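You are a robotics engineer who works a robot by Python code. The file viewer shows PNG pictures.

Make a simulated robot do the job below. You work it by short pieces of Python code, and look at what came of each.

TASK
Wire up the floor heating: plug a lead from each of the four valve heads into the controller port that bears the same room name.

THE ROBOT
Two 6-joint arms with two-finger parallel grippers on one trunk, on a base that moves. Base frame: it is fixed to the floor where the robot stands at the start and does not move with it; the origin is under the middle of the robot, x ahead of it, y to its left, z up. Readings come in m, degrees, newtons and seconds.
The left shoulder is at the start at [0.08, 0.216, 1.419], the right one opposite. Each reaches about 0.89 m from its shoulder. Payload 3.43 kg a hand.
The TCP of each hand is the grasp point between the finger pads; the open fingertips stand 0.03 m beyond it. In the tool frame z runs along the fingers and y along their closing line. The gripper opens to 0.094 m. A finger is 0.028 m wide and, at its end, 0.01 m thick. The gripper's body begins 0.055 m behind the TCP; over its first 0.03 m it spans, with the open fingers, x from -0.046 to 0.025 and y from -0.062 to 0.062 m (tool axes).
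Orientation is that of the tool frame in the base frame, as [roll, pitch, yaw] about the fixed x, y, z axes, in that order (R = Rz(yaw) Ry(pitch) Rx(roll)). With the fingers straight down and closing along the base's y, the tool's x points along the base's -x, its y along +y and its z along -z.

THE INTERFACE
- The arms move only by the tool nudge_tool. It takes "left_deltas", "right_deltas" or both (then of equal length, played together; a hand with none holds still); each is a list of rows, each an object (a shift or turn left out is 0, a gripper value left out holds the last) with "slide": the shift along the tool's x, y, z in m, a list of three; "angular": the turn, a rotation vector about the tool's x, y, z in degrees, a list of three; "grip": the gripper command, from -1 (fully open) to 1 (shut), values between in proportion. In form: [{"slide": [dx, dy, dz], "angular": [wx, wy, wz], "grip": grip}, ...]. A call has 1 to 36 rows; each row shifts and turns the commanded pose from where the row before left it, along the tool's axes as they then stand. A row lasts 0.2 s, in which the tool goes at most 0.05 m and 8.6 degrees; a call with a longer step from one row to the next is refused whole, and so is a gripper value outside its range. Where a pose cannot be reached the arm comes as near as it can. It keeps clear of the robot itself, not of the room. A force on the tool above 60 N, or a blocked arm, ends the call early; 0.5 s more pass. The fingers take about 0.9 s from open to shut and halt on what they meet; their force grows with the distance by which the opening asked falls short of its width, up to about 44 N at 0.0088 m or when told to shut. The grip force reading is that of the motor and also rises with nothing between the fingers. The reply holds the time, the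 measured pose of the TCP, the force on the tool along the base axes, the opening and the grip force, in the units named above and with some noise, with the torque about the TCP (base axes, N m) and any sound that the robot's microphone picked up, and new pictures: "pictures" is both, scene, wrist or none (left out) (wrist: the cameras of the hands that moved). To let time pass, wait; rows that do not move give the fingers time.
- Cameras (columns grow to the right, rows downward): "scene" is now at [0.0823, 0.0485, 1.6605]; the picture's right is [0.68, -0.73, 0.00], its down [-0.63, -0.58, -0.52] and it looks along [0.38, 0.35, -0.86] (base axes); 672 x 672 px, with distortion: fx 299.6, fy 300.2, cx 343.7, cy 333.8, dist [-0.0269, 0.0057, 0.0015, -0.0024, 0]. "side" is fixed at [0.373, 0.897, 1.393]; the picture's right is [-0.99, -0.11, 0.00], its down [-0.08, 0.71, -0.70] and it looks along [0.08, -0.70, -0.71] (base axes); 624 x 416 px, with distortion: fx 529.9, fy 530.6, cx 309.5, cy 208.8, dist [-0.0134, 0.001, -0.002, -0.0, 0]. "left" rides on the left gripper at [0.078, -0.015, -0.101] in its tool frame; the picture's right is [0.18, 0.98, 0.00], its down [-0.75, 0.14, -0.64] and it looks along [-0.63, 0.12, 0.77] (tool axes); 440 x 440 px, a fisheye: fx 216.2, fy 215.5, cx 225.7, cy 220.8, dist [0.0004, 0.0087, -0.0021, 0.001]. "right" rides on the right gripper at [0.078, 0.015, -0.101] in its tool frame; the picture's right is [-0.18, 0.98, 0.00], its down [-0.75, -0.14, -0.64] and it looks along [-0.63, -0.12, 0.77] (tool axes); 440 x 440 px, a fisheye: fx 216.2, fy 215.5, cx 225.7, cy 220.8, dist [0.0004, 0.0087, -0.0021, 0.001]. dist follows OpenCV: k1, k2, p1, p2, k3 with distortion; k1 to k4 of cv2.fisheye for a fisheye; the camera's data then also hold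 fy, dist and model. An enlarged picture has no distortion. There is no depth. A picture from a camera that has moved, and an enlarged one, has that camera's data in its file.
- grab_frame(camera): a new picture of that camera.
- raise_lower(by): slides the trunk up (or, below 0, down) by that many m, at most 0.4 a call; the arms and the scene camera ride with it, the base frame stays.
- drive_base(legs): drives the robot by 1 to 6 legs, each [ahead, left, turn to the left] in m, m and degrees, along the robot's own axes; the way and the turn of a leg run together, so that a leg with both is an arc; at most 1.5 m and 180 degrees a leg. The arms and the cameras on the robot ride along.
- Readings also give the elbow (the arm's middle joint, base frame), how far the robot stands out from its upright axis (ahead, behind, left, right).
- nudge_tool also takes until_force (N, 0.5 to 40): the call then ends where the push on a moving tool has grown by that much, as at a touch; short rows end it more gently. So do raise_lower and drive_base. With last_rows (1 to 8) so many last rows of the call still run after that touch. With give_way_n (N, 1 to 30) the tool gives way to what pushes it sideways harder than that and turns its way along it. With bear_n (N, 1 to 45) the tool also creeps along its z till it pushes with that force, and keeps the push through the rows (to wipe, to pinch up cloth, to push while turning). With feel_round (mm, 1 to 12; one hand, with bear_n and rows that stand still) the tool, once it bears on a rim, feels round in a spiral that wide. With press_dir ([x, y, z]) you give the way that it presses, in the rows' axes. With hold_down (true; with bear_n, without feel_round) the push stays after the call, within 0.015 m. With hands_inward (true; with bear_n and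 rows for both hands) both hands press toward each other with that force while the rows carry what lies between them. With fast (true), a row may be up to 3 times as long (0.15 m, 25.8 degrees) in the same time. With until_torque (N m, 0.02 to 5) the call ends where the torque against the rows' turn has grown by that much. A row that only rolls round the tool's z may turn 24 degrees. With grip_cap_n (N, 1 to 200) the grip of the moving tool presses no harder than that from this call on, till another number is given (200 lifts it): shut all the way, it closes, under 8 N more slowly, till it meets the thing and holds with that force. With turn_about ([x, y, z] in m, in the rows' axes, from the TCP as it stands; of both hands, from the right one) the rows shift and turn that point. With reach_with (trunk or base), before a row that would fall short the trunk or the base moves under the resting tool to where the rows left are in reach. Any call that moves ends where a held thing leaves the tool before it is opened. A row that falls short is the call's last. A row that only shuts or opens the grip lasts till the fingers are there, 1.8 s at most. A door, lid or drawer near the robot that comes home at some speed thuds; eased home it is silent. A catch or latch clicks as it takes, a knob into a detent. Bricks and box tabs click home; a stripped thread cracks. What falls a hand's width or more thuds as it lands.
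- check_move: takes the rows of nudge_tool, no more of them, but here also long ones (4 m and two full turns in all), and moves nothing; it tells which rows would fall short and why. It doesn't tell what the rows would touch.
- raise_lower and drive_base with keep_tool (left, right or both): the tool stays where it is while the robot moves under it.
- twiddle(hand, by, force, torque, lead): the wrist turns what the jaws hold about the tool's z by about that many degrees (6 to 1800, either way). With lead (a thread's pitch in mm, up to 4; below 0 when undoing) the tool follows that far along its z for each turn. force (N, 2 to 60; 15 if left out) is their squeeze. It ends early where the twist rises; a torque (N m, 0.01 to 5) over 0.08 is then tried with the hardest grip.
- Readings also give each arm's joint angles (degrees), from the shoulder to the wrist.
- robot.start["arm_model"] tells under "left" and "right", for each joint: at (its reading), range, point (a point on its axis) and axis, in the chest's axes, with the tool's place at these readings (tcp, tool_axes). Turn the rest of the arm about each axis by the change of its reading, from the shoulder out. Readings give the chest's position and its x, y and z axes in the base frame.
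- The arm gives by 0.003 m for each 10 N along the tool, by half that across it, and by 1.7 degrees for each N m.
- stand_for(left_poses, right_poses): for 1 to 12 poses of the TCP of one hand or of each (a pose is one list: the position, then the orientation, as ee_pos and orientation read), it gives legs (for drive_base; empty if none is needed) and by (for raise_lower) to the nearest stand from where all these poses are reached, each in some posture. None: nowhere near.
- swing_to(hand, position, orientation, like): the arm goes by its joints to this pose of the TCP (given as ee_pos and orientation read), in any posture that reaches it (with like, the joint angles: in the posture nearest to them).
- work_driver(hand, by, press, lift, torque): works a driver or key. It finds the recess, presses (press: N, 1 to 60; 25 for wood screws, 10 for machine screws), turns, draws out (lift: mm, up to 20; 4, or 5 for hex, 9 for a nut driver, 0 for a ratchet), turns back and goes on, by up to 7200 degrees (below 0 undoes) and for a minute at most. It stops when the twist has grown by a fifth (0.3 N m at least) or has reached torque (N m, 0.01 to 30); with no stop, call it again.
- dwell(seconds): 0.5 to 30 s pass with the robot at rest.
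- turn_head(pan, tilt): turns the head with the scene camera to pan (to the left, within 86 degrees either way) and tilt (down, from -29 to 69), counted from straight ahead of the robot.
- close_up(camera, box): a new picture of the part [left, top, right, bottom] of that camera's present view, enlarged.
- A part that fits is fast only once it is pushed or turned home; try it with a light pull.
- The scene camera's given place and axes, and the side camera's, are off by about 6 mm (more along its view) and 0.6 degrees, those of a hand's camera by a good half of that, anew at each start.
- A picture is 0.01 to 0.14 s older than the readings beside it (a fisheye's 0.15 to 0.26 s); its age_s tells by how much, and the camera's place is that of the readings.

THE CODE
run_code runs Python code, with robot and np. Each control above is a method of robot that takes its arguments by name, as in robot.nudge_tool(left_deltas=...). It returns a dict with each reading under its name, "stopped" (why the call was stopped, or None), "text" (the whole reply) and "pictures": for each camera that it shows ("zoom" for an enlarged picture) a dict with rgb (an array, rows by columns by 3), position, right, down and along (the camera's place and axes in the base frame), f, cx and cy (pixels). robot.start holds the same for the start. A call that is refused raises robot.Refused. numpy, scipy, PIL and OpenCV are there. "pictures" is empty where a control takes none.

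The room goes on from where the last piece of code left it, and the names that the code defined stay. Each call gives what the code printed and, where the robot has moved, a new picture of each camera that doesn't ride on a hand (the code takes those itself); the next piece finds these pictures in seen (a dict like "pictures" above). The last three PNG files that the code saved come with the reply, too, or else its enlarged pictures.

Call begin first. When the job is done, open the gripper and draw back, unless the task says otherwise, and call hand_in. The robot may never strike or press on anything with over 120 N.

Request:
begin()

```text
The code runs in /workdir/runs/start0.
time_s: 0.0
left_ee_pos: [0.3503, 0.4782, 0.9469]
left_orientation: [179.9, 0.0, -179.9]
left_ft_force: [0.6, 0.2, 0.3]
left_ft_torque: [0.0, -0.01, -0.01]
left_opening: 0.094
left_grip_force: 0.1
left_joint angles: [44.2, 5.3, 0.0, 108.1, 0.0, -113.5, -44.2]
left_elbow: [0.1303, 0.2676, 1.0619]
right_ee_pos: [0.4526, 0.0891, 0.9273]
right_orientation: [180.0, 0.0, -179.9]
right_ft_force: [0.3, 0.2, -0.6]
right_ft_torque: [-0.01, -0.01, 0.01]
right_opening: 0.0937
right_grip_force: 0.0
right_joint angles: [-39.2, 20.7, 0.0, 83.2, 0.0, -103.9, 39.2]
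right_elbow: [0.2068, -0.1121, 1.0944]
trunk travel left (down, up): [-0.75, 0.09]
robot x, y, heading: [0.003, -0.0005, -0.1]
stands out: [0.506, 0.34, 0.54, 0.314]
chest position: [0.0009, -0.0003, 1.4188]
chest axes: [[1.0, 0.0, -0.0002], [0.0, 1.0, -0.0001], [0.0002, 0.0001, 1.0]]
head pan, tilt: [42.9, 58.8]
at 0 s; pictures: scene, side
```

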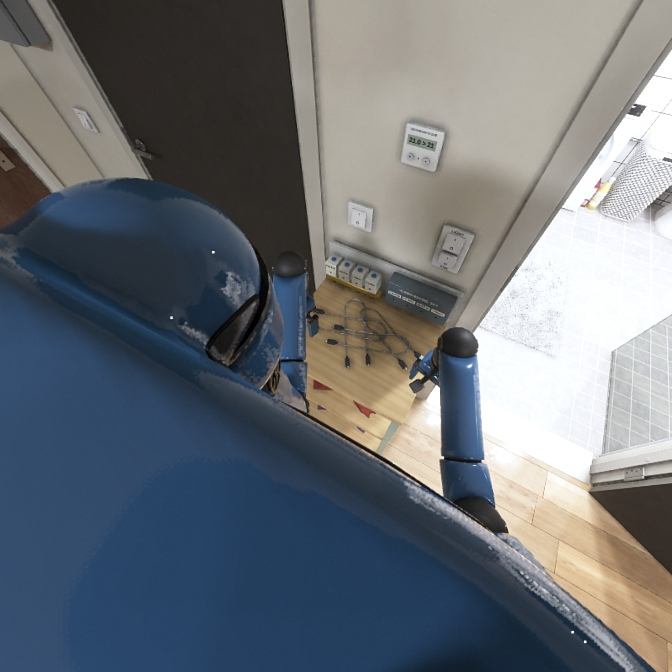

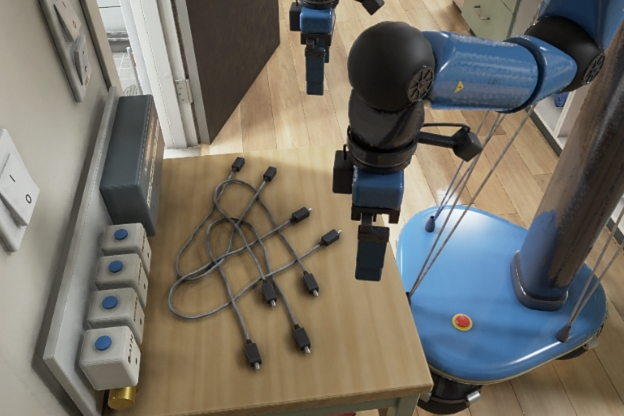

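```python
import json
s=robot.start
print(s.keys())
print(json.dumps(s['arm_model'],default=str))
for k,v in s['pictures'].items():
    print(k,{a:b for a,b in v.items() if a!='rgb'})
from PIL import Image
def save(p,name): Image.fromarray(p['rgb']).save(name)
r=robot.close_up(camera='scene',box=[300,230,480,410]); save(r['pictures']['zoom'],'a.png'); print(r['text'])
print({a:b for a,b in r['pictures']['zoom'].items() if a!='rgb'}, r['pictures']['zoom']['rgb'].shape)
r=robot.grab_frame(camera='left'); save(r['pictures']['left'],'b.png')
print({a:b for a,b in r['pictures']['left'].items() if a!='rgb'})
r=robot.grab_frame(camera='right'); save(r['pictures']['right'],'c.png')
```

```text
dict_keys(['stopped', 'text', 'time_s', 'left_ee_pos', 'left_orientation', 'left_ft_force', 'left_ft_torque', 'left_opening', 'left_grip_force', 'left_joint angles', 'left_elbow', 'right_ee_pos', 'right_orientation', 'right_ft_force', 'right_ft_torque', 'right_opening', 'right_grip_force', 'right_joint angles', 'right_elbow', 'trunk travel left (down, up)', 'robot x, y, heading', 'stands out', 'chest position', 'chest axes', 'head pan, tilt', 'pictures', 'arm_model'])
{"left": {"at": [44.17, 5.32, 0.0, 108.14, 0.0, -113.46, -44.15], "range": [[-107.0, 107.0], [-66.0, 124.0], [0.0, 0.0], [2.0, 147.0], [-164.0, 164.0], [-115.0, 115.0], [-172.0, 172.0]], "point": [[0.0797, 0.2155, 0.1021], [0.0797, 0.2155, 0.0002], [0.087, 0.2225, -0.108], [0.1303, 0.2646, -0.3572], [0.2078, 0.3398, -0.3507], [0.3498, 0.4778, -0.2647], [0.3498, 0.4778, -0.3347]], "axis": [[-0.0002, -0.0001, 1.0], [0.6968, -0.7173, 0.0], [0.0, 0.0, 0.0], [0.6968, -0.7173, 0.0], [-0.6579, -0.6392, -0.3983], [0.6968, -0.7173, 0.0001], [-0.0002, -0.0001, 1.0]], "slides": [false, false, false, false, false, false, false], "tcp":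 [0.3499, 0.4779, -0.4697], "tool_axes": [[-1.0, -0.0003, -0.0002], [-0.0003, 1.0, 0.0001], [0.0002, 0.0001, -1.0]]}, "right": {"at": [-39.18, 20.7, 0.0, 83.19, 0.0, -103.89, 39.18], "range": [[-107.0, 107.0], [-66.0, 124.0], [0.0, 0.0], [2.0, 147.0], [-164.0, 164.0], [-115.0, 115.0], [-172.0, 172.0]], "point": [[0.0797, -0.2158, 0.1021], [0.0797, -0.2158, 0.0002], [0.1095, -0.1915, -0.1015], [0.2059, -0.113, -0.3257], [0.2893, -0.045, -0.3372], [0.4518, 0.0874, -0.2854], [0.4518, 0.0874, -0.3554]], "axis": [[0.0002, 0.0001, -1.0], [0.6317, -0.7752, 0.0], [0.0, 0.0, 0.0], [0.6317, -0.7752, 0.0], [0.7525, 0.6132, 0.2403], [0.6317, -0.7752, 0.0001], [0.0002, 0.0001, -1.0]], "slides": [false, false, false, false, false, false, false], "tcp": [0.4518, 0.0874, -0.4904], "tool_axes": [[-1.0, 0.0, -0.0002], [0.0, 1.0, 0.0001], [0.0002, 0.0001, -1.0]]}}
scene {'position': array([0.0823, 0.0485, 1.6605]), 'right': array([ 0.6807, -0.7326,  0.    ]), 'down': array([-0.6267, -0.5823, -0.5179]), 'along': array([ 0.3794,  0.3525, -0.8554]), 'f': 299.6, 'cx': 343.7, 'cy': 333.8, 'fy': 300.2, 'dist': array([-0.0269,  0.0057,  0.0015, -0.0024,  0.    ]), 'model': 'radial', 'age_s': 0.024}
right {'position': array([0.3748, 0.1034, 1.0289]), 'right': array([ 1.849e-01,  9.828e-01, -7.000e-04]), 'down': array([ 0.7532, -0.1412,  0.6424]), 'along': array([ 0.6313, -0.1194, -0.7663]), 'f': 216.2, 'cx': 225.7, 'cy': 220.8, 'fy': 215.5, 'dist': array([ 0.0004,  0.0087, -0.0021,  0.001 ]), 'model': 'fisheye', 'age_s': 0.21}
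left {'position': array([0.2731, 0.4635, 1.0491]), 'right': array([-1.830e-01,  9.832e-01,  7.000e-04]), 'down': array([0.7545, 0.1399, 0.6413]), 'along': array([ 0.6304,  0.1179, -0.7673]), 'f': 216.2, 'cx': 225.7, 'cy': 220.8, 'fy': 215.5, 'dist': array([ 0.0004,  0.0087, -0.0021,  0.001 ]), 'model': 'fisheye', 'age_s': 0.218}
side {'position': array([0.373, 0.897, 1.393]), 'right': array([-0.9937, -0.1124,  0.    ]), 'down': array([-0.0799,  0.7058, -0.7039]), 'along': array([ 0.0791, -0.6994, -0.7103]), 'f': 529.9, 'cx': 309.5, 'cy': 208.8, 'fy': 530.6, 'dist': array([-0.0134,  0.001 , -0.002 , -0.    ,  0.    ]), 'model': 'radial', 'age_s': 0.025}
3.69 times; it has an f, cx and cy of its own
{'position': array([0.0823, 0.0485, 1.6605]), 'right': array([ 0.6807, -0.7326,  0.    ]), 'down': array([-0.6267, -0.5823, -0.5179]), 'along': array([ 0.3794,  0.3525, -0.8554]), 'f': 1106.3, 'cx': 161.6, 'cy': 388.5, 'age_s': 0.024} (672, 672, 3)
{'position': array([0.2731, 0.4635, 1.0491]), 'right': array([-1.830e-01,  9.832e-01,  7.000e-04]), 'down': array([0.7545, 0.1399, 0.6413]), 'along': array([ 0.6304,  0.1179, -0.7673]), 'f': 216.2, 'cx': 225.7, 'cy': 220.8, 'fy': 215.5, 'dist': array([ 0.0004,  0.0087, -0.0021,  0.001 ]), 'model': 'fisheye', 'age_s': 0.218}
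at 0 s; pictures: a.png, b.png, c.png
```

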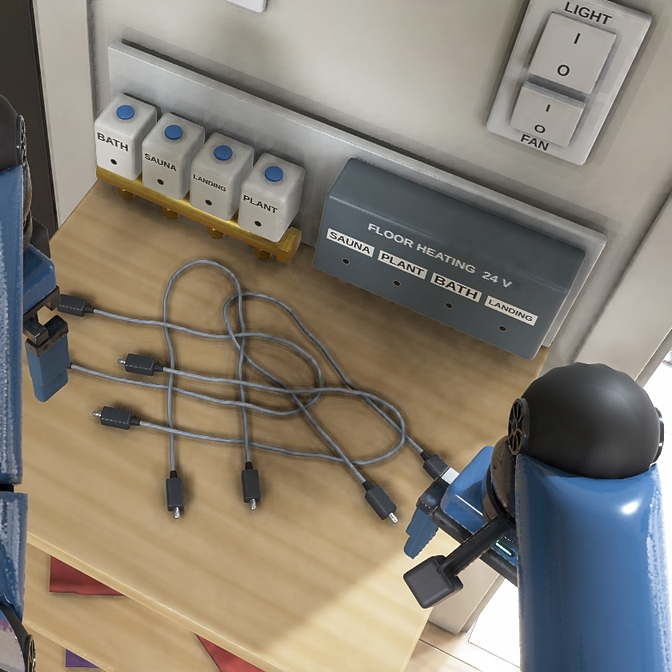

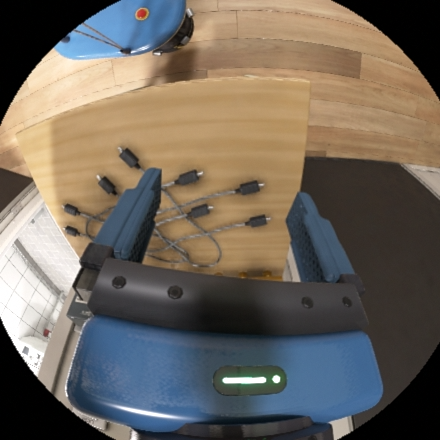

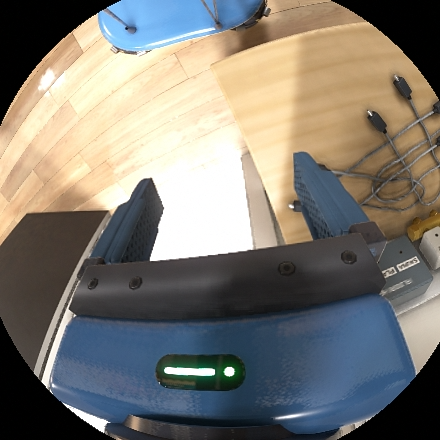

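```python
import cv2
from scipy.spatial.transform import Rotation as Rot
def camR(p): return np.stack([p['right'],p['down'],p['along']],1)
def ray(p,uv):
    uv=np.array(uv,float)
    fx=p['f'];fy=p.get('fy',fx)
    K=np.array([[fx,0,p['cx']],[0,fy,p['cy']],[0,0,1]])
    m=p.get('model')
    if m=='fisheye':
        xd=np.array([(uv[0]-p['cx'])/fx,(uv[1]-p['cy'])/fy]); td=np.linalg.norm(xd); k=p['dist']; t=td
        for i in range(20):
            t=td/(1+k[0]*t**2+k[1]*t**4+k[2]*t**6+k[3]*t**8)
        d=np.array([*(xd/max(td,1e-9)*np.sin(t)),np.cos(t)])
    elif m=='radial':
        x=cv2.undistortPoints(uv.reshape(1,1,2),K,np.array(p['dist'],float))[0,0]; d=np.array([*x,1])
    else:
        d=np.array([(uv[0]-p['cx'])/fx,(uv[1]-p['cy'])/fy,1])
    d=camR(p)@d
    return np.array(p['position'],float),d/np.linalg.norm(d)
def proj(p,X):
    X=np.atleast_2d(np.array(X,float))
    c=(X-p['position'])@camR(p)
    fx=p['f'];fy=p.get('fy',fx); m=p.get('model')
    if m=='fisheye':
        r=np.hypot(c[:,0],c[:,1]); t=np.arctan2(r,c[:,2]); k=p['dist']
        td=t*(1+k[0]*t**2+k[1]*t**4+k[2]*t**6+k[3]*t**8)
        x=c[:,:2]/np.maximum(r,1e-9)[:,None]*td[:,None]
    elif m=='radial':
        x=cv2.projectPoints(c,np.zeros(3),np.zeros(3),np.eye(3),np.array(p['dist'],float))[0][:,0]
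    else: x=c[:,:2]/c[:,2:]
    return np.squeeze(x*[fx,fy]+[p['cx'],p['cy']])
def tri(*obs):
    A=np.zeros((3,3));b=np.zeros(3);rs=[]
    for p,uv in obs:
        o,d=ray(p,uv);M=np.eye(3)-np.outer(d,d);A+=M;b+=M@o;rs.append((o,M))
    X=np.linalg.solve(A,b)
    return X,[round(float(np.linalg.norm(M@(X-o))),4) for o,M in rs]
def onplane(p,uv,ax,val):
    o,d=ray(p,uv); return o+d*(val-o[ax])/d[ax]
np.set_printoptions(precision=4,suppress=True,linewidth=150)
def zoom(cam,box,name):
    r=robot.close_up(camera=cam,box=[int(b) for b in box]); p=r['pictures']['zoom']; save(p,name); return p
Z0=zoom('scene',[300,230,480,410],'a0.png')
Z1=zoom('side',[140,140,380,380],'a.png')
Z2=zoom('side',[40,200,240,416],'b.png')
Z3=zoom('scene',[305,285,430,380],'c.png')
for z in (Z1,Z2,Z3): print(z['rgb'].shape,z['f'],z['cx'],z['cy'])
```

```text
(414, 624, 3) 911.5 397.5 118.1
(414, 624, 3) 1008.0 606.1 16.6
(672, 672, 3) 1603.4 207.3 343.3
at 0 s; pictures: a.png, b.png, c.png
```

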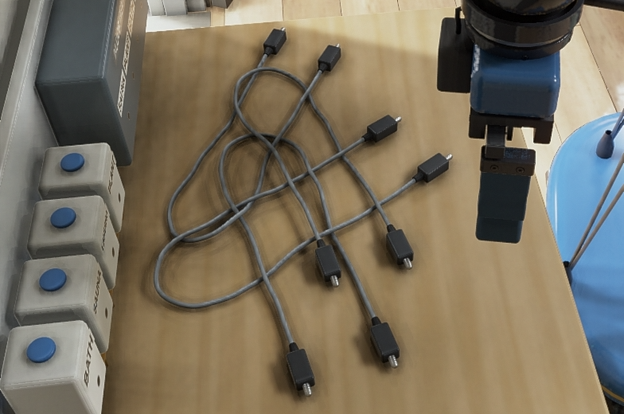

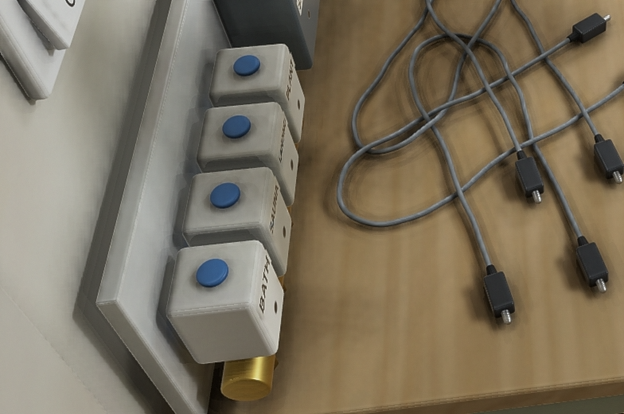

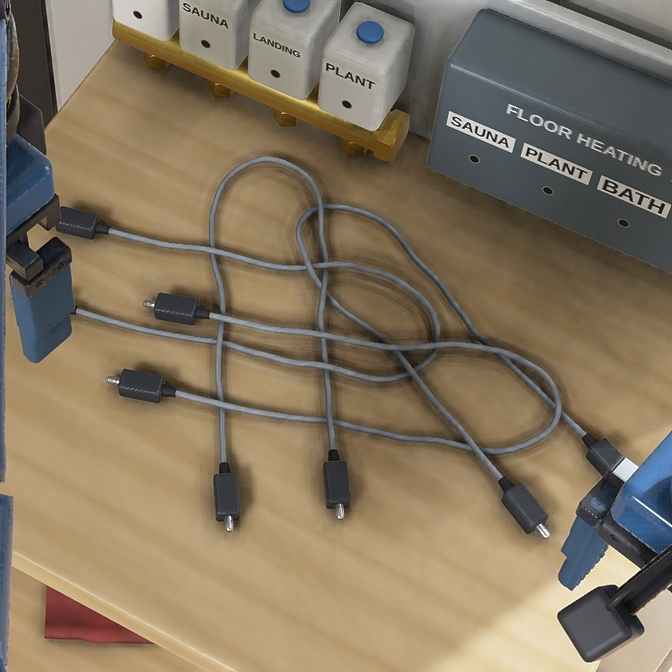

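```python
for n,a,b in [('BATH',(114,161),(276,308)),('SAUNA',(160,181),(284,232)),('LANDING',(208,202),(292,164)),('PLANT',(259,223),(298,104))]:
    print(n,tri((Z0,a),(Z2,b)))
for n,a,b in [('btnB',(125,112),(212,272)),('btnP',(274,174),(246,65))]:
    print(n,tri((Z0,a),(Z2,b)))
for n,a,b in [('A1',(229,527),(451,157)),('A2',(340,515),(399,120)),('D1',(545,534),(338,46)),('C1',(147,303),(335,284)),('C2',(110,380),(409,266))]:
    print(n,tri((Z3,a),(Z1,b)))
for n,a,b in [('A1',(227,492),(433,167)),('A2',(337,482),(381,128)),('D1',(524,506),(329,57)),('D2',(607,457),(274,41)),('C1',(177,308),(328,261)),('C2',(142,385),(399,245)),('B1',(78,222),(300,367))]:
    print(n,tri((Z3,a),(Z1,b)))
```

```text
BATH (array([0.6135, 0.6105, 0.8244]), [0.003, 0.003])
SAUNA (array([0.6258, 0.5579, 0.8254]), [0.0023, 0.0023])
LANDING (array([0.6381, 0.5046, 0.8258]), [0.002, 0.002])
PLANT (array([0.6522, 0.4511, 0.825 ]), [0.0022, 0.0022])
btnB (array([0.6382, 0.6161, 0.8709]), [0.0022, 0.0022])
btnP (array([0.6767, 0.4572, 0.8707]), [0.0015, 0.0015])
A1 (array([0.3905, 0.3199, 0.7623]), [0.0028, 0.0028])
A2 (array([0.4439, 0.2756, 0.7607]), [0.0024, 0.0024])
D1 (array([0.5196, 0.175 , 0.7621]), [0.0017, 0.0017])
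C1 (array([0.4752, 0.4707, 0.7598]), [0.0021, 0.0021])
C2 (array([0.416 , 0.4467, 0.7609]), [0.002, 0.002])
A1 (array([0.4062, 0.3361, 0.7645]), [0.003, 0.003])
A2 (array([0.4593, 0.2909, 0.7631]), [0.002, 0.002])
D1 (array([0.5254, 0.1955, 0.7638]), [0.0014, 0.0014])
D2 (array([0.5874, 0.1777, 0.7647]), [0.0015, 0.0015])
C1 (array([0.4841, 0.4514, 0.764 ]), [0.0021, 0.0021])
C2 (array([0.4265, 0.4278, 0.7635]), [0.0019, 0.0019])
B1 (array([0.4895, 0.5503, 0.7619]), [0.0021, 0.0021])
at 0 s; pictures: none, as the robot has not moved
```

```python
Z4=zoom('scene',[330,180,490,340],'a.png')
Z5=zoom('side',[0,0,300,260],'b.png')
Z6=zoom('side',[160,170,320,330],'c.png')
```

```text
at 0 s; pictures: a.png, b.png, c.png
```

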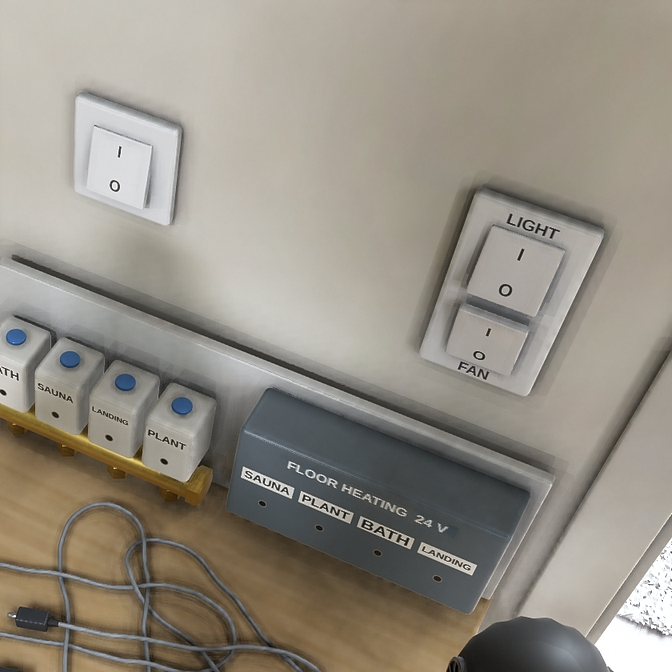

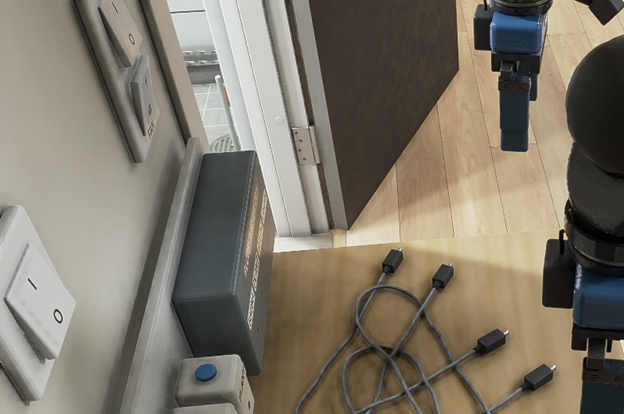

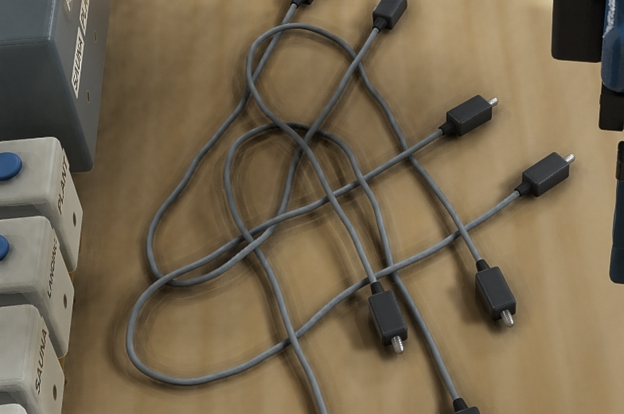

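```python
yaw0=np.radians(13.6)
U=np.array([np.cos(yaw0),np.sin(yaw0),0]);V=np.array([-np.sin(yaw0),np.cos(yaw0),0]);W=np.array([0,0,1.])
TF=np.stack([U,V,W],1)
def tw(X): return np.array(X)@TF
def fw(x): return TF@np.array(x,float)
for n,a,b in [('I',(120,152),(33,284)),('O',(115,186),(58,316)),('LI',(521,254),(115,8)),('LO',(505,290),(131,39)),('FO',(479,355),(150,108)),('ctlTL',(244,426),(236,292)),('btnP',(182,405),(206,372))]:
    X,e=tri((Z4,a),(Z5,b));print(n,X,tw(X),e)
for n,a,b in [('BATH',(114,161),(276,308)),('SAUNA',(160,181),(284,232)),('LANDING',(208,202),(292,164)),('PLANT',(259,223),(298,104))]:
    print(n,tw(tri((Z0,a),(Z2,b))[0]))
X,e=tri((Z4,(262,503)),(Z6,(88,96)));print('portS',X,tw(X),e)
X,e=tri((Z4,(319,528)),(Z6,(94,40)));print('portP',X,tw(X),e)
def onu(p,uv,u):
    o,d=ray(p,uv); return o+d*(u-o@U)/(d@U)
for uv in [(262,503),(319,528),(377,553),(437,579)]:
    print(tw(onu(Z4,uv,tw(X)[0])))
leads={'A':[(224,465),(220,400),(222,320),(215,260),(213,220),(225,180),(250,160),(285,162),(312,185),(324,220),(325,280),(324,340),(333,452)],
'B':[(108,232),(160,244),(215,252),(280,267),(340,265),(385,272),(420,297),(437,330),(428,363),(395,379),(340,373),(280,360),(215,342),(150,333),(78,311)],
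'C':[(210,315),(260,326),(330,335),(400,346),(460,343),(510,353),(548,378),(559,408),(540,438),(495,451),(440,441),(380,433),(330,421),(260,415),(175,393)],
'D':[(500,480),(460,425),(400,352),(345,310),(312,272),(299,235),(315,209),(350,208),(390,228),(425,272),(465,325),(520,372),(585,436)]}
for k,v in leads.items():
    P=np.array([onplane(Z3,p,2,0.76) for p in v]); print(k,np.linalg.norm(np.diff(P,axis=0),axis=1).sum(), tw(P[0]),tw(P[-1]))
```

```text
I [0.6977 0.5566 1.0571] [0.809  0.377  1.0571] [0.0021, 0.0021]
O [0.6929 0.5559 1.03  ] [0.8042 0.3774 1.03  ] [0.0019, 0.0019]
LI [0.7675 0.2638 1.091 ] [0.808  0.0759 1.091 ] [0.001, 0.001]
LO [0.7627 0.2631 1.0638] [0.8032 0.0764 1.0638] [0.0006, 0.0006]
FO [0.7661 0.2639 0.999 ] [0.8066 0.0764 0.999 ] [0.0007, 0.0007]
ctlTL [0.6676 0.3903 0.9028] [0.7407 0.2223 0.9028] [0.0034, 0.0034]
btnP [0.6763 0.4575 0.8715] [0.7649 0.2856 0.8715] [0.0021, 0.0021]
BATH [0.7399 0.4491 0.8244]
SAUNA [0.7395 0.3951 0.8254]
LANDING [0.7389 0.3404 0.8258]
PLANT [0.74   0.2851 0.825 ]
portS [0.6731 0.3609 0.8258] [0.739  0.1925 0.8258] [0.0015, 0.0015]
portP [0.6866 0.3106 0.823 ] [0.7403 0.1405 0.823 ] [0.0017, 0.0017]
[0.7403 0.1921 0.8265]
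[0.7403 0.1397 0.8256]
[0.7403 0.0878 0.8253]
[0.7403 0.0354 0.8248]
A 0.5115010401536033 [0.4941 0.2417 0.76  ] [0.5358 0.1862 0.76  ]
B 0.5161343920290496 [0.6113 0.3975 0.76  ] [0.5467 0.3818 0.76  ]
C 0.5159715816963641 [0.5869 0.3037 0.76  ] [0.524  0.2944 0.76  ]
D 0.5039313648288142 [0.5693 0.0864 0.76  ] [0.6242 0.052  0.76  ]
at 0 s; pictures: none, as the robot has not moved
```

```python
state={'r':robot.start}
def upd(r):
    if 'left_ee_pos' in r: state['r']=r
    return r
def pose(h,r=None):
    r=r or state['r']
    return np.array(r[h+'_ee_pos'],float),Rot.from_euler('xyz',r[h+'_orientation'],degrees=True).as_matrix()
def Rof(psi,th,roll=0):
    # psi: pin direction in wall frame (deg), th: forward tilt
    a=np.radians(psi)+yaw0;t=np.radians(th);p=np.array([np.cos(a),np.sin(a),0])
    z=p*np.sin(t)-W*np.cos(t);x=-p*np.cos(t)-W*np.sin(t);y=np.cross(z,x)
    R=np.stack([x,y,z],1)
    return Rot.from_rotvec(p*np.radians(roll)).as_matrix()@R
def eul(R): return Rot.from_matrix(R).as_euler('xyz',degrees=True)
def mkrows(p0,R0,wps,step=0.03,wstep=7,grip=None):
    rows=[];p=p0.copy();R=R0.copy()
    for p1,R1 in wps:
        p1=np.array(p1,float)
        w=Rot.from_matrix(R.T@R1).as_rotvec()
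        n=max(1,int(np.ceil(max(np.linalg.norm(p1-p)/step,np.degrees(np.linalg.norm(w))/wstep))))
        d=(p1-p)/n;dR=Rot.from_rotvec(w/n).as_matrix()
        for i in range(n):
            row={'slide':[float(x) for x in R.T@d],'angular':[float(x) for x in np.degrees(w/n)]}
            if grip is not None: row['grip']=float(grip)
            rows.append(row);R=R@dR;p=p+d
    return rows
def show(h,r=None):
    r=r or state['r'];p,R=pose(h,r)
    y=R[:,1]; psi=np.degrees(np.arctan2(y[1],y[0])-np.pi/2-yaw0); psi=(psi+180)%360-180
    print(h,'uvz',tw(p),'psi %.1f tilt %.1f'%(psi,np.degrees(np.arcsin(-R[2,0]))),'F',tw(r[h+'_ft_force']).round(1),'open',r[h+'_opening'],'gf',r[h+'_grip_force'],'q',r[h+'_joint angles'],'stop',r['stopped'])
def go(h,wps,step=0.03,wstep=7,grip=None,quiet=False,**kw):
    p0,R0=pose(h)
    rows=mkrows(p0,R0,wps,step,wstep,grip)
    for i in range(0,len(rows),36):
        r=upd(robot.nudge_tool(**{h+'_deltas':rows[i:i+36]},**kw))
        if r['stopped']: print(r['text']);break
    if not quiet: show(h)
    return r
def chk(h,wps,step=0.2,wstep=30):
    p0,R0=pose(h); print(robot.check_move(**{h+'_deltas':mkrows(p0,R0,wps,step,wstep)})['text'])
def gval(op): return 1-2*op/0.094
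def frame(cam,name=None):
    p=robot.grab_frame(camera=cam)['pictures'][cam]
    if name: save(p,name)
    return p
show('left');show('right')
def P(uvz,psi,th): return list(fw(uvz))+list(eul(Rof(psi,th)))
ins=[P((0.715,v,0.848),0,18) for v in (0.449,0.285,0.192,0.035)]
picks=[P((0.48,0.235,0.785),-148,18),P((0.52,0.18,0.785),-148,18),P((0.605,0.41,0.785),105,18),P((0.515,0.31,0.785),105,18),P((0.557,0.07,0.785),-120,18),P((0.613,0.04,0.785),-120,18)]
print(robot.stand_for(left_poses=ins)['text'])
print(robot.stand_for(left_poses=picks)['text'])
print(robot.stand_for(left_poses=picks+ins)['text'])
```

```text
left uvz [0.4529 0.3824 0.9469] psi -13.5 tilt -0.0 F [0.6 0.1 0.3] open 0.094 gf 0.1 q [44.2, 5.3, 0.0, 108.1, 0.0, -113.5, -44.2] stop None
right uvz [ 0.4609 -0.0198  0.9273] psi -13.5 tilt -0.0 F [ 0.3  0.1 -0.6] open 0.0937 gf 0.0 q [-39.2, 20.7, 0.0, 83.2, 0.0, -103.9, 39.2] stop None
legs: [[0.0, 0.075, 0.0], [0.0, 0.0, -15.0]]
by: -0.2
legs: [[0.0, 0.15, 0.0], [0.0, 0.0, -15.0]]
by: -0.1
legs: [[0.0, 0.15, 0.0], [0.0, 0.0, -15.0]]
by: -0.1
at 0 s; pictures: scene, side
```

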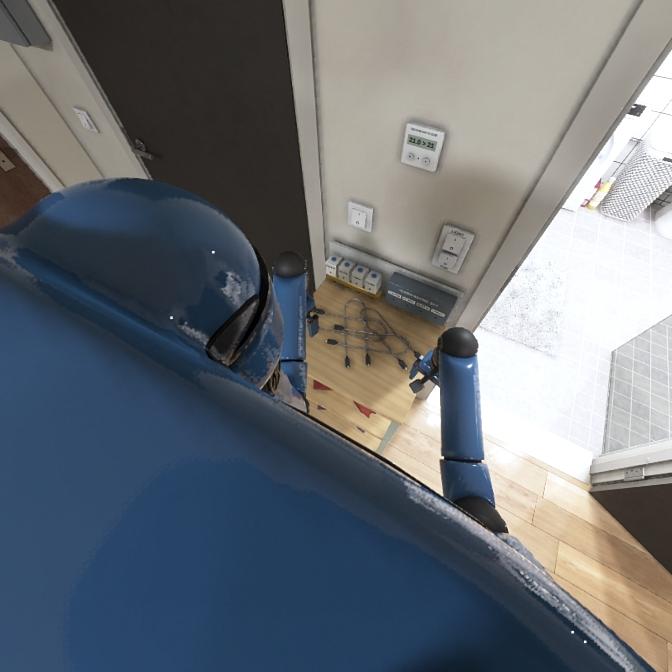

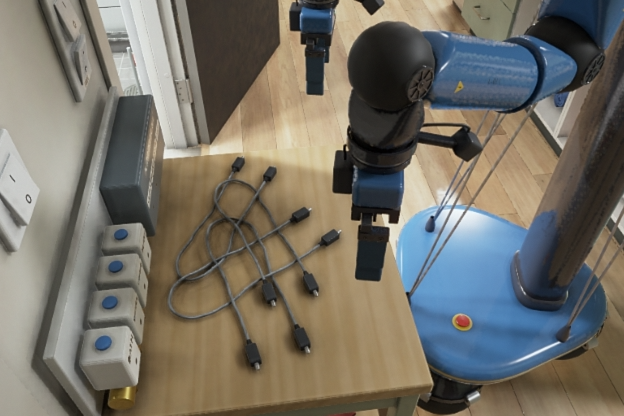

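```python
from scipy.optimize import least_squares
AM=robot.start['arm_model']
def fk(h,q,chest=(0,0,1.419),heading=0,pts=False):
    m=AM[h];T=np.eye(4);out=[]
    for i in range(7):
        a=np.array(m['axis'][i],float);pt=np.array(m['point'][i],float)
        out.append((T@np.r_[pt,1])[:3])
        if np.linalg.norm(a)<0.1: continue
        R=Rot.from_rotvec(a/np.linalg.norm(a)*np.radians(q[i]-m['at'][i])).as_matrix()
        M=np.eye(4);M[:3,:3]=R;M[:3,3]=pt-R@pt;T=T@M
    H=Rot.from_euler('z',heading,degrees=True).as_matrix()
    p=H@(T@np.r_[m['tcp'],1])[:3]+chest;R=H@T[:3,:3]@np.array(m['tool_axes']).T
    if pts: return p,R,[H@o+chest for o in out]
    return p,R
idx=[0,1,3,4,5,6]
def ik(h,p,R,chest=(0,0,1.419),heading=0,q0=None):
    m=AM[h];rg=np.array(m['range'])[idx]
    best=None
    for q7 in ([-100,0,100] if q0 is None else [None]):
        x0=np.array([20 if h=='left' else -20,30,60,0,-90,q7],float) if q0 is None else np.array(q0,float)[idx]
        def f(x):
            q=np.zeros(7);q[idx]=x;pp,RR=fk(h,q,chest,heading)
            return np.r_[(pp-p)*1000,Rot.from_matrix(R.T@RR).as_rotvec()*200]
        s=least_squares(f,np.clip(x0,rg[:,0]+.1,rg[:,1]-.1),bounds=(rg[:,0],rg[:,1]),max_nfev=60)
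        if best is None or s.cost<best.cost-1e-3: best=s
        if best.cost<0.01: break
    return best.x.round(0),round(float(np.sqrt(2*best.cost)),1)
import time;t=time.time()
for dz in (0,-0.1,-0.17):
    print('dz',dz)
    for ps in ins+picks:
        R=Rot.from_euler('xyz',ps[3:],degrees=True).as_matrix()
        print(tw(ps[:3]),ik('left',np.array(ps[:3]),R,(0,0,1.419+dz)))
print(time.time()-t)
```

```text
dz 0
[0.715 0.449 0.848] (array([ 40.,  51.,  12.,  11., -46., -32.]), 8.7)
[0.715 0.285 0.848] (array([ 24.,  32.,  48.,   4., -63., -11.]), 0.0)
[0.715 0.192 0.848] (array([ 14.,  30.,  52.,   0., -64.,  -0.]), 0.0)
[0.715 0.035 0.848] (array([ -3.,  36.,  41.,  -6., -60.,  19.]), 0.0)
[0.48  0.235 0.785] (array([  24.,   11.,   69.,    6.,  -97., -159.]), 0.0)
[0.52  0.18  0.785] (array([  17.,   17.,   60.,    9.,  -93., -152.]), 0.0)
[0.605 0.41  0.785] (array([ 31.,  38.,  26., -20., -64.,  96.]), 0.0)
[0.515 0.31  0.785] (array([ 22.,  10.,  70., -18., -83.,  99.]), 0.0)
[0.557 0.07  0.785] (array([   5.,   21.,   54.,   17.,  -83., -115.]), 0.0)
[0.613 0.04  0.785] (array([   3.,   44.,   12.,   19.,  -64., -119.]), 0.6)
dz -0.1
[0.715 0.449 0.848] (array([ 40.,  41.,  51.,   8., -76., -27.]), 0.0)
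[0.715 0.285 0.848] (array([ 24.,  30.,  70.,   3., -82., -10.]), 0.0)
[0.715 0.192 0.848] (array([ 14.,  28.,  73.,   0., -83.,  -0.]), 0.0)
[0.715 0.035 0.848] (array([ -3.,  33.,  66.,  -5., -81.,  17.]), 0.0)
[0.48  0.235 0.785] (array([  24.,    9.,   90.,    7., -115., -157.]), 2.4)
[0.52  0.18  0.785] (array([  17.,   14.,   83.,    9., -113., -149.]), 0.0)
[0.605 0.41  0.785] (array([ 31.,  28.,  63., -18., -89.,  87.]), 0.0)
[0.515 0.31  0.785] (array([  22.,    8.,   91.,  -18., -101.,   94.]), 0.0)
[0.557 0.07  0.785] (array([   5.,   18.,   78.,   17., -102., -109.]), 0.0)
[0.613 0.04  0.785] (array([   3.,   29.,   60.,   17.,  -95., -109.]), 0.0)
dz -0.17
[0.715 0.449 0.848] (array([ 40.,  41.,  63.,   8., -88., -25.]), 0.0)
[0.715 0.285 0.848] (array([ 24.,  32.,  80.,   3., -94., -10.]), 0.0)
[0.715 0.192 0.848] (array([ 14.,  31.,  82.,   0., -94.,  -0.]), 0.0)
[0.715 0.035 0.848] (array([ -3.,  34.,  75.,  -5., -92.,  16.]), 0.0)
[0.48  0.235 0.785] (array([  25.,    5.,  104.,    8., -115., -155.]), 46.4)
[0.52  0.18  0.785] (array([  17.,   12.,   95.,   11., -115., -146.]), 36.6)
[0.605 0.41  0.785] (array([  31.,   28.,   75.,  -18., -101.,   83.]), 0.0)
[0.515 0.31  0.785] (array([  22.,   10.,  102.,  -19., -112.,   90.]), 0.0)
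[0.557 0.07  0.785] (array([   5.,   19.,   89.,   18., -114., -105.]), 0.0)
[0.613 0.04  0.785] (array([   3.,   29.,   73.,   18., -107., -105.]), 0.0)
3.111356496810913
at 0 s; pictures: none, as the robot has not moved
```

```python
r=upd(robot.raise_lower(by=-0.07)); print(r['text'])
go('left',[(fw((0.56,0.36,0.91)),Rof(0,18))])
shots=[]
def snap(cam,box=None,name=None):
    r=upd(robot.dwell(seconds=0.5))
    p=frame(cam,name) if box is None else zoom(cam,box,name)
    if cam in('left','right'): p['tcp']=pose(cam,r)
    return p
L1=snap('left',None,'a.png')
L1z=snap('left',[120,100,320,300],'b.png')
print({a:b for a,b in L1z.items() if a!='rgb'},L1z['rgb'].shape)
```

```text
time_s: 1.4
left_ee_pos: [0.3499, 0.479, 0.8782]
left_orientation: [179.9, 0.0, -179.9]
left_ft_force: [-0.8, -0.1, -0.4]
left_ft_torque: [0.01, -0.01, 0.0]
left_opening: 0.094
left_grip_force: 0.0
left_joint angles: [44.2, 5.3, 0.0, 108.2, 0.0, -113.5, -44.2]
left_elbow: [0.1318, 0.266, 0.9909]
right_ee_pos: [0.4521, 0.0883, 0.8582]
right_orientation: [180.0, 0.0, -179.9]
right_ft_force: [0.4, -1.0, -0.1]
right_ft_torque: [0.0, 0.02, 0.03]
right_opening: 0.0937
right_grip_force: 0.0
right_joint angles: [-39.1, 20.8, 0.0, 83.1, 0.0, -103.9, 39.1]
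right_elbow: [0.2094, -0.1121, 1.024]
trunk travel left (down, up): [-0.68, 0.16]
robot x, y, heading: [0.003, -0.0005, -0.1]
stands out: [0.507, 0.34, 0.54, 0.314]
chest position: [0.0012, 0.0008, 1.3481]
chest axes: [[1.0, 0.0, -0.0004], [0.0, 1.0, -0.0002], [0.0004, 0.0002, 1.0]]
head pan, tilt: [42.9, 58.8]
left uvz [0.5592 0.359  0.9101] psi -0.1 tilt 18.0 F [0.6 0.3 0.2] open 0.094 gf 0.0 q [38.3, 10.5, 0.0, 105.5, 7.6, -99.5, -22.4] stop None
{'position': array([0.3593, 0.4427, 0.9821]), 'right': array([-0.4003,  0.9146, -0.0565]), 'down': array([0.4703, 0.2581, 0.8439]), 'along': array([ 0.7864,  0.3113, -0.5335]), 'f': 389.8, 'cx': 234.5, 'cy': 272.5, 'age_s': 0.214, 'tcp': (array([0.4589, 0.4803, 0.9099]), array([[-0.9248, -0.2334,  0.3005],
       [-0.222 ,  0.9724,  0.0721],
       [-0.309 , -0.    , -0.9511]]))} (440, 440, 3)
at 4 s; pictures: scene, side, a.png, b.png
```

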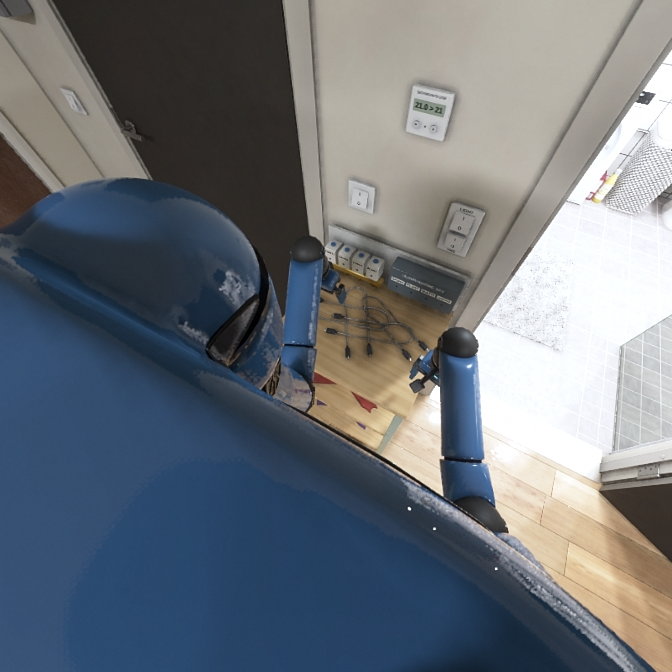

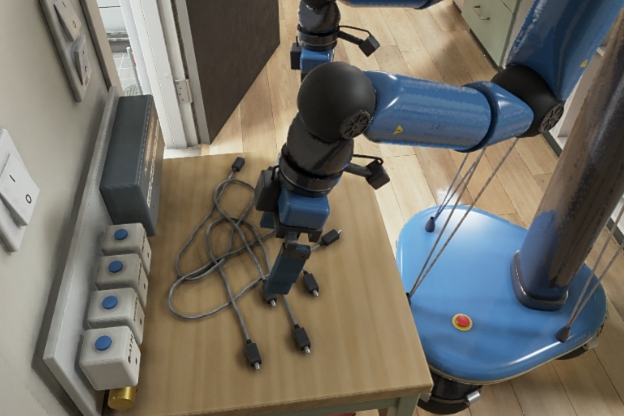

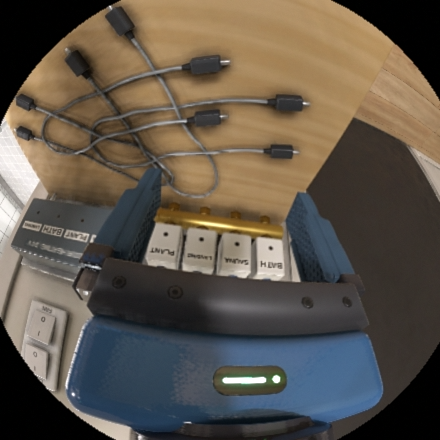

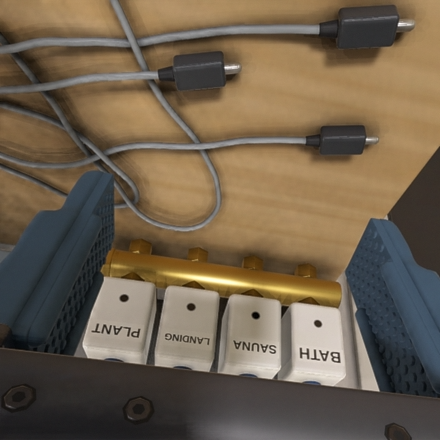

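```python
sc=seen['scene']
print('door hinge',onplane(sc,(603,482),2,0),'door',onplane(sc,(671,560),2,0))
p,R=pose('right')
go('right',[(np.array([0.42,-0.12,0.90]),R)])
SOCK={'vBATH':(0.74,0.449,0.825),'vSAUNA':(0.74,0.395,0.825),'vLANDING':(0.74,0.340,0.825),'vPLANT':(0.74,0.285,0.825),
'pSAUNA':(0.74,0.192,0.825),'pPLANT':(0.74,0.140,0.825),'pBATH':(0.74,0.088,0.825),'pLANDING':(0.74,0.035,0.825)}
def zat(cam,X,half=37,name=None,base=None):
    base=base or frame(cam)
    c=proj(base,X);H,Wd=base['rgb'].shape[:2]
    c=np.clip(c,half,[Wd-half-1,H-half-1])
    r=robot.close_up(camera=cam,box=[int(c[0]-half),int(c[1]-half),int(c[0]+half),int(c[1]+half)]);p=r['pictures']['zoom']
    if name: save(p,name)
    return p
def montage(ims,name,cols=4,sz=None):
    ims=[i if sz is None else cv2.resize(i,(sz,sz),interpolation=cv2.INTER_AREA) for i in ims]
    h=max(i.shape[0] for i in ims);w=max(i.shape[1] for i in ims);rows=(len(ims)+cols-1)//cols
    M=np.zeros((rows*h,min(cols,len(ims))*w,3),np.uint8)
    for k,i in enumerate(ims): M[k//cols*h:k//cols*h+i.shape[0],k%cols*w:k%cols*w+i.shape[1]]=i
    Image.fromarray(M).save(name)
def mark(p,pts,col=(255,0,0),im=None,r=6):
    im=p['rgb'].copy() if im is None else im
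    for uv in np.atleast_2d(pts):
        cv2.drawMarker(im,(int(round(uv[0])),int(round(uv[1]))),col,cv2.MARKER_CROSS,2*r,1)
    return im
base=frame('left');ims=[]
for k in list(SOCK)[:4]:
    z=zat('left',fw(SOCK[k]),base=base);ims.append(mark(z,proj(z,fw(SOCK[k])))); print(z['f'],z['position'],z['along'])
montage(ims,'a.png',2)
```

```text
door hinge [ 1.0351 -0.7965  0.    ] door [ 0.9236 -1.1294  0.    ]
right uvz [ 0.3975 -0.1752  0.8896] psi -13.5 tilt -0.0 F [ 1.2 -0.2  0.5] open 0.0937 gf 0.0 q [-21.8, 5.6, 0.0, 109.9, 0.1, -115.4, 21.9] stop None
1203.0 [0.3591 0.4424 0.9824] [ 0.7866  0.3114 -0.5331]
1245.6 [0.3591 0.4424 0.9824] [ 0.7866  0.3114 -0.5331]
1222.9 [0.3591 0.4424 0.9824] [ 0.7866  0.3114 -0.5331]
1131.1 [0.3591 0.4424 0.9824] [ 0.7866  0.3114 -0.5331]
at 5 s; pictures: scene, side, a.png
```

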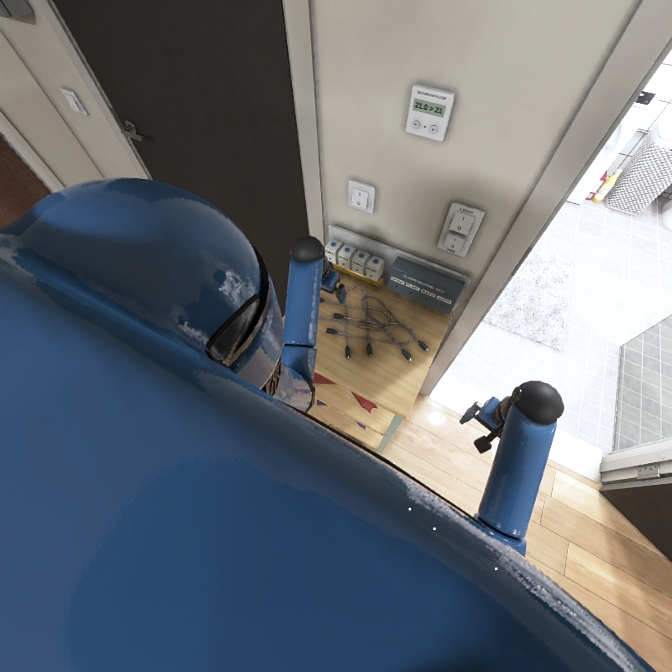

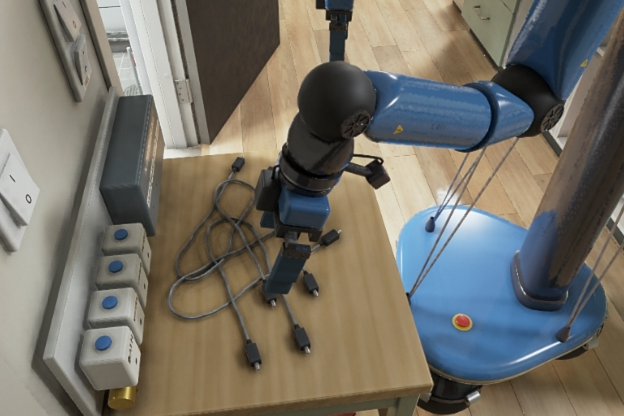

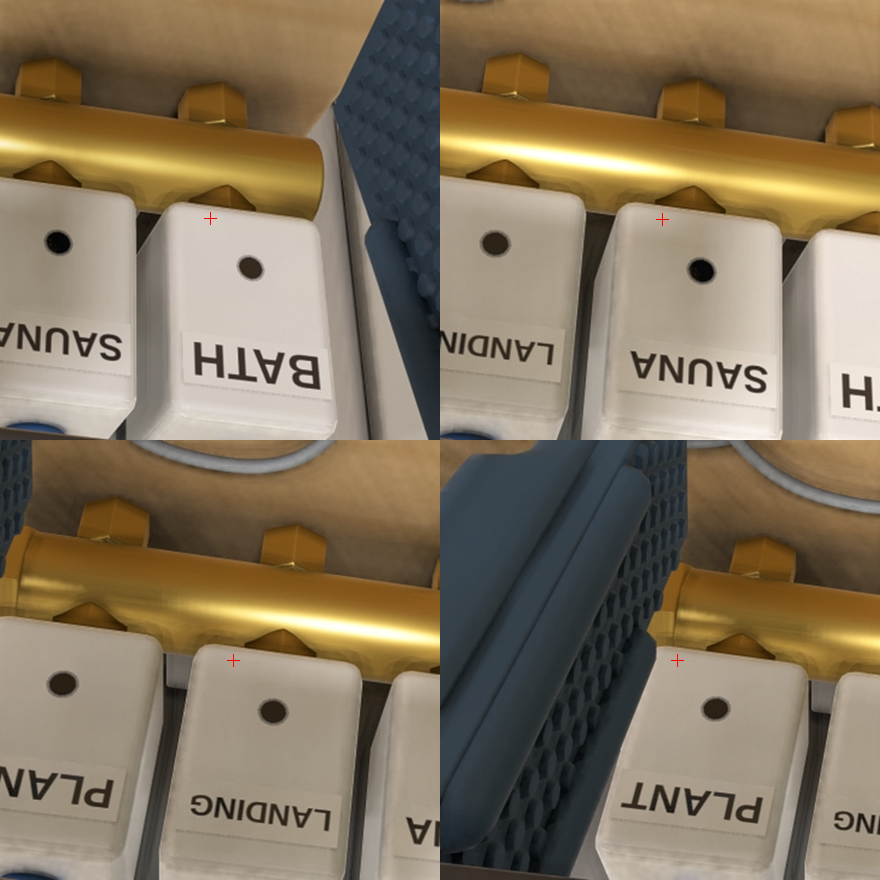

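```python
def findhole(p,uv,rad,search=90):
    g=cv2.cvtColor(p['rgb'],cv2.COLOR_RGB2GRAY).astype(np.float32)
    gb=cv2.GaussianBlur(g,(0,0),1.0)
    a=cv2.GaussianBlur(g,(0,0),rad*0.5);b=cv2.medianBlur(g.astype(np.uint8),int(rad*2.5)*2+1).astype(np.float32)
    sc=(b-a)/(b+15)
    yy,xx=np.mgrid[:g.shape[0],:g.shape[1]]
    sc[(xx-uv[0])**2+(yy-uv[1])**2>search**2]=-1
    for it in range(6):
        y,x=np.unravel_index(np.argmax(sc),sc.shape)
        if sc[y,x]<0.15: return None
        thr=(b[y,x]+a[y,x])/2
        n,lab=cv2.connectedComponents((gb<thr).astype(np.uint8))
        m=lab==lab[y,x]
        if lab[y,x]>0:
            cs,_=cv2.findContours(m.astype(np.uint8),cv2.RETR_EXTERNAL,cv2.CHAIN_APPROX_NONE);c=max(cs,key=len)
            if len(c)>12:
                e=cv2.fitEllipse(c);ar=np.pi*e[1][0]*e[1][1]/4;A=cv2.contourArea(c)
                if 0.93<A/ar<1.05 and 0.55*rad<max(e[1])/2<1.6*rad and min(e[1])/max(e[1])>0.35:
                    return np.array(e[0]),max(e[1])/2
        sc[(xx-x)**2+(yy-y)**2<(1.5*rad)**2]=-1
    return None
OBS=[]  # (cam, key, picture-without-rgb, uv, tcp pose, view id)
CAL={'left':np.zeros(6),'right':np.zeros(6)}
def corr(p,cam,c=None):
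    c=CAL[cam] if c is None else c
    R=camR(p);q=dict(p);q['position']=np.array(p['position'])+R@c[:3];R2=R@Rot.from_rotvec(c[3:]).as_matrix()
    q['right'],q['down'],q['along']=R2[:,0],R2[:,1],R2[:,2];return q
vid=[0]
def observe(cam,keys,search=90):
    r=upd(robot.dwell(seconds=0.5));base=frame(cam);ims=[];vid[0]+=1
    for k in keys:
        X=fw(SOCK[k]);z=zat(cam,X,base=corr(base,cam));zc=corr(z,cam);uv=proj(zc,X)
        rad=z['f']*0.0034/((X-z['position'])@z['along'])
        h=findhole(z,uv,rad,search)
        im=mark(z,uv)
        if h is not None:
            OBS.append((cam,k,{a:b for a,b in z.items() if a!='rgb'},h[0],pose(cam),vid[0]));im=mark(z,h[0],(0,255,0),im)
        ims.append(im)
    return ims
VK=list(SOCK)[:4];PK=list(SOCK)[4:]
for k in VK: SOCK[k]=tuple(np.array(SOCK[k])+[0,0.008,0.010])
ims=observe('left',VK)
go('left',[(fw((0.65,0.37,0.90)),Rof(0,18))]);ims+=observe('left',VK)
go('left',[(fw((0.64,0.37,0.87)),Rof(0,45))]);ims+=observe('left',VK)
go('left',[(fw((0.64,0.36,0.89)),Rof(30,30))]);ims+=observe('left',VK)
montage(ims,'a.png',4,260)
```

```text
left uvz [0.6516 0.3688 0.8996] psi -0.1 tilt 18.0 F [-0.2  0.5  0.4] open 0.094 gf 0.0 q [34.8, 23.6, 0.0, 84.5, 6.5, -91.2, -20.2] stop None
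left uvz [0.6386 0.3701 0.8705] psi 0.2 tilt 44.9 F [-0.1 -0.7 -0.5] open 0.094 gf 0.1 q [39.6, 8.3, 0.0, 91.9, 20.8, -60.0, -29.6] stop None
left uvz [0.6405 0.3612 0.8918] psi 30.0 tilt 30.1 F [-0.   0.3 -0.2] open 0.094 gf 0.1 q [29.3, 14.1, 0.0, 93.8, -7.1, -78.6, 13.9] stop None
at 11 s; pictures: scene, side, a.png
```

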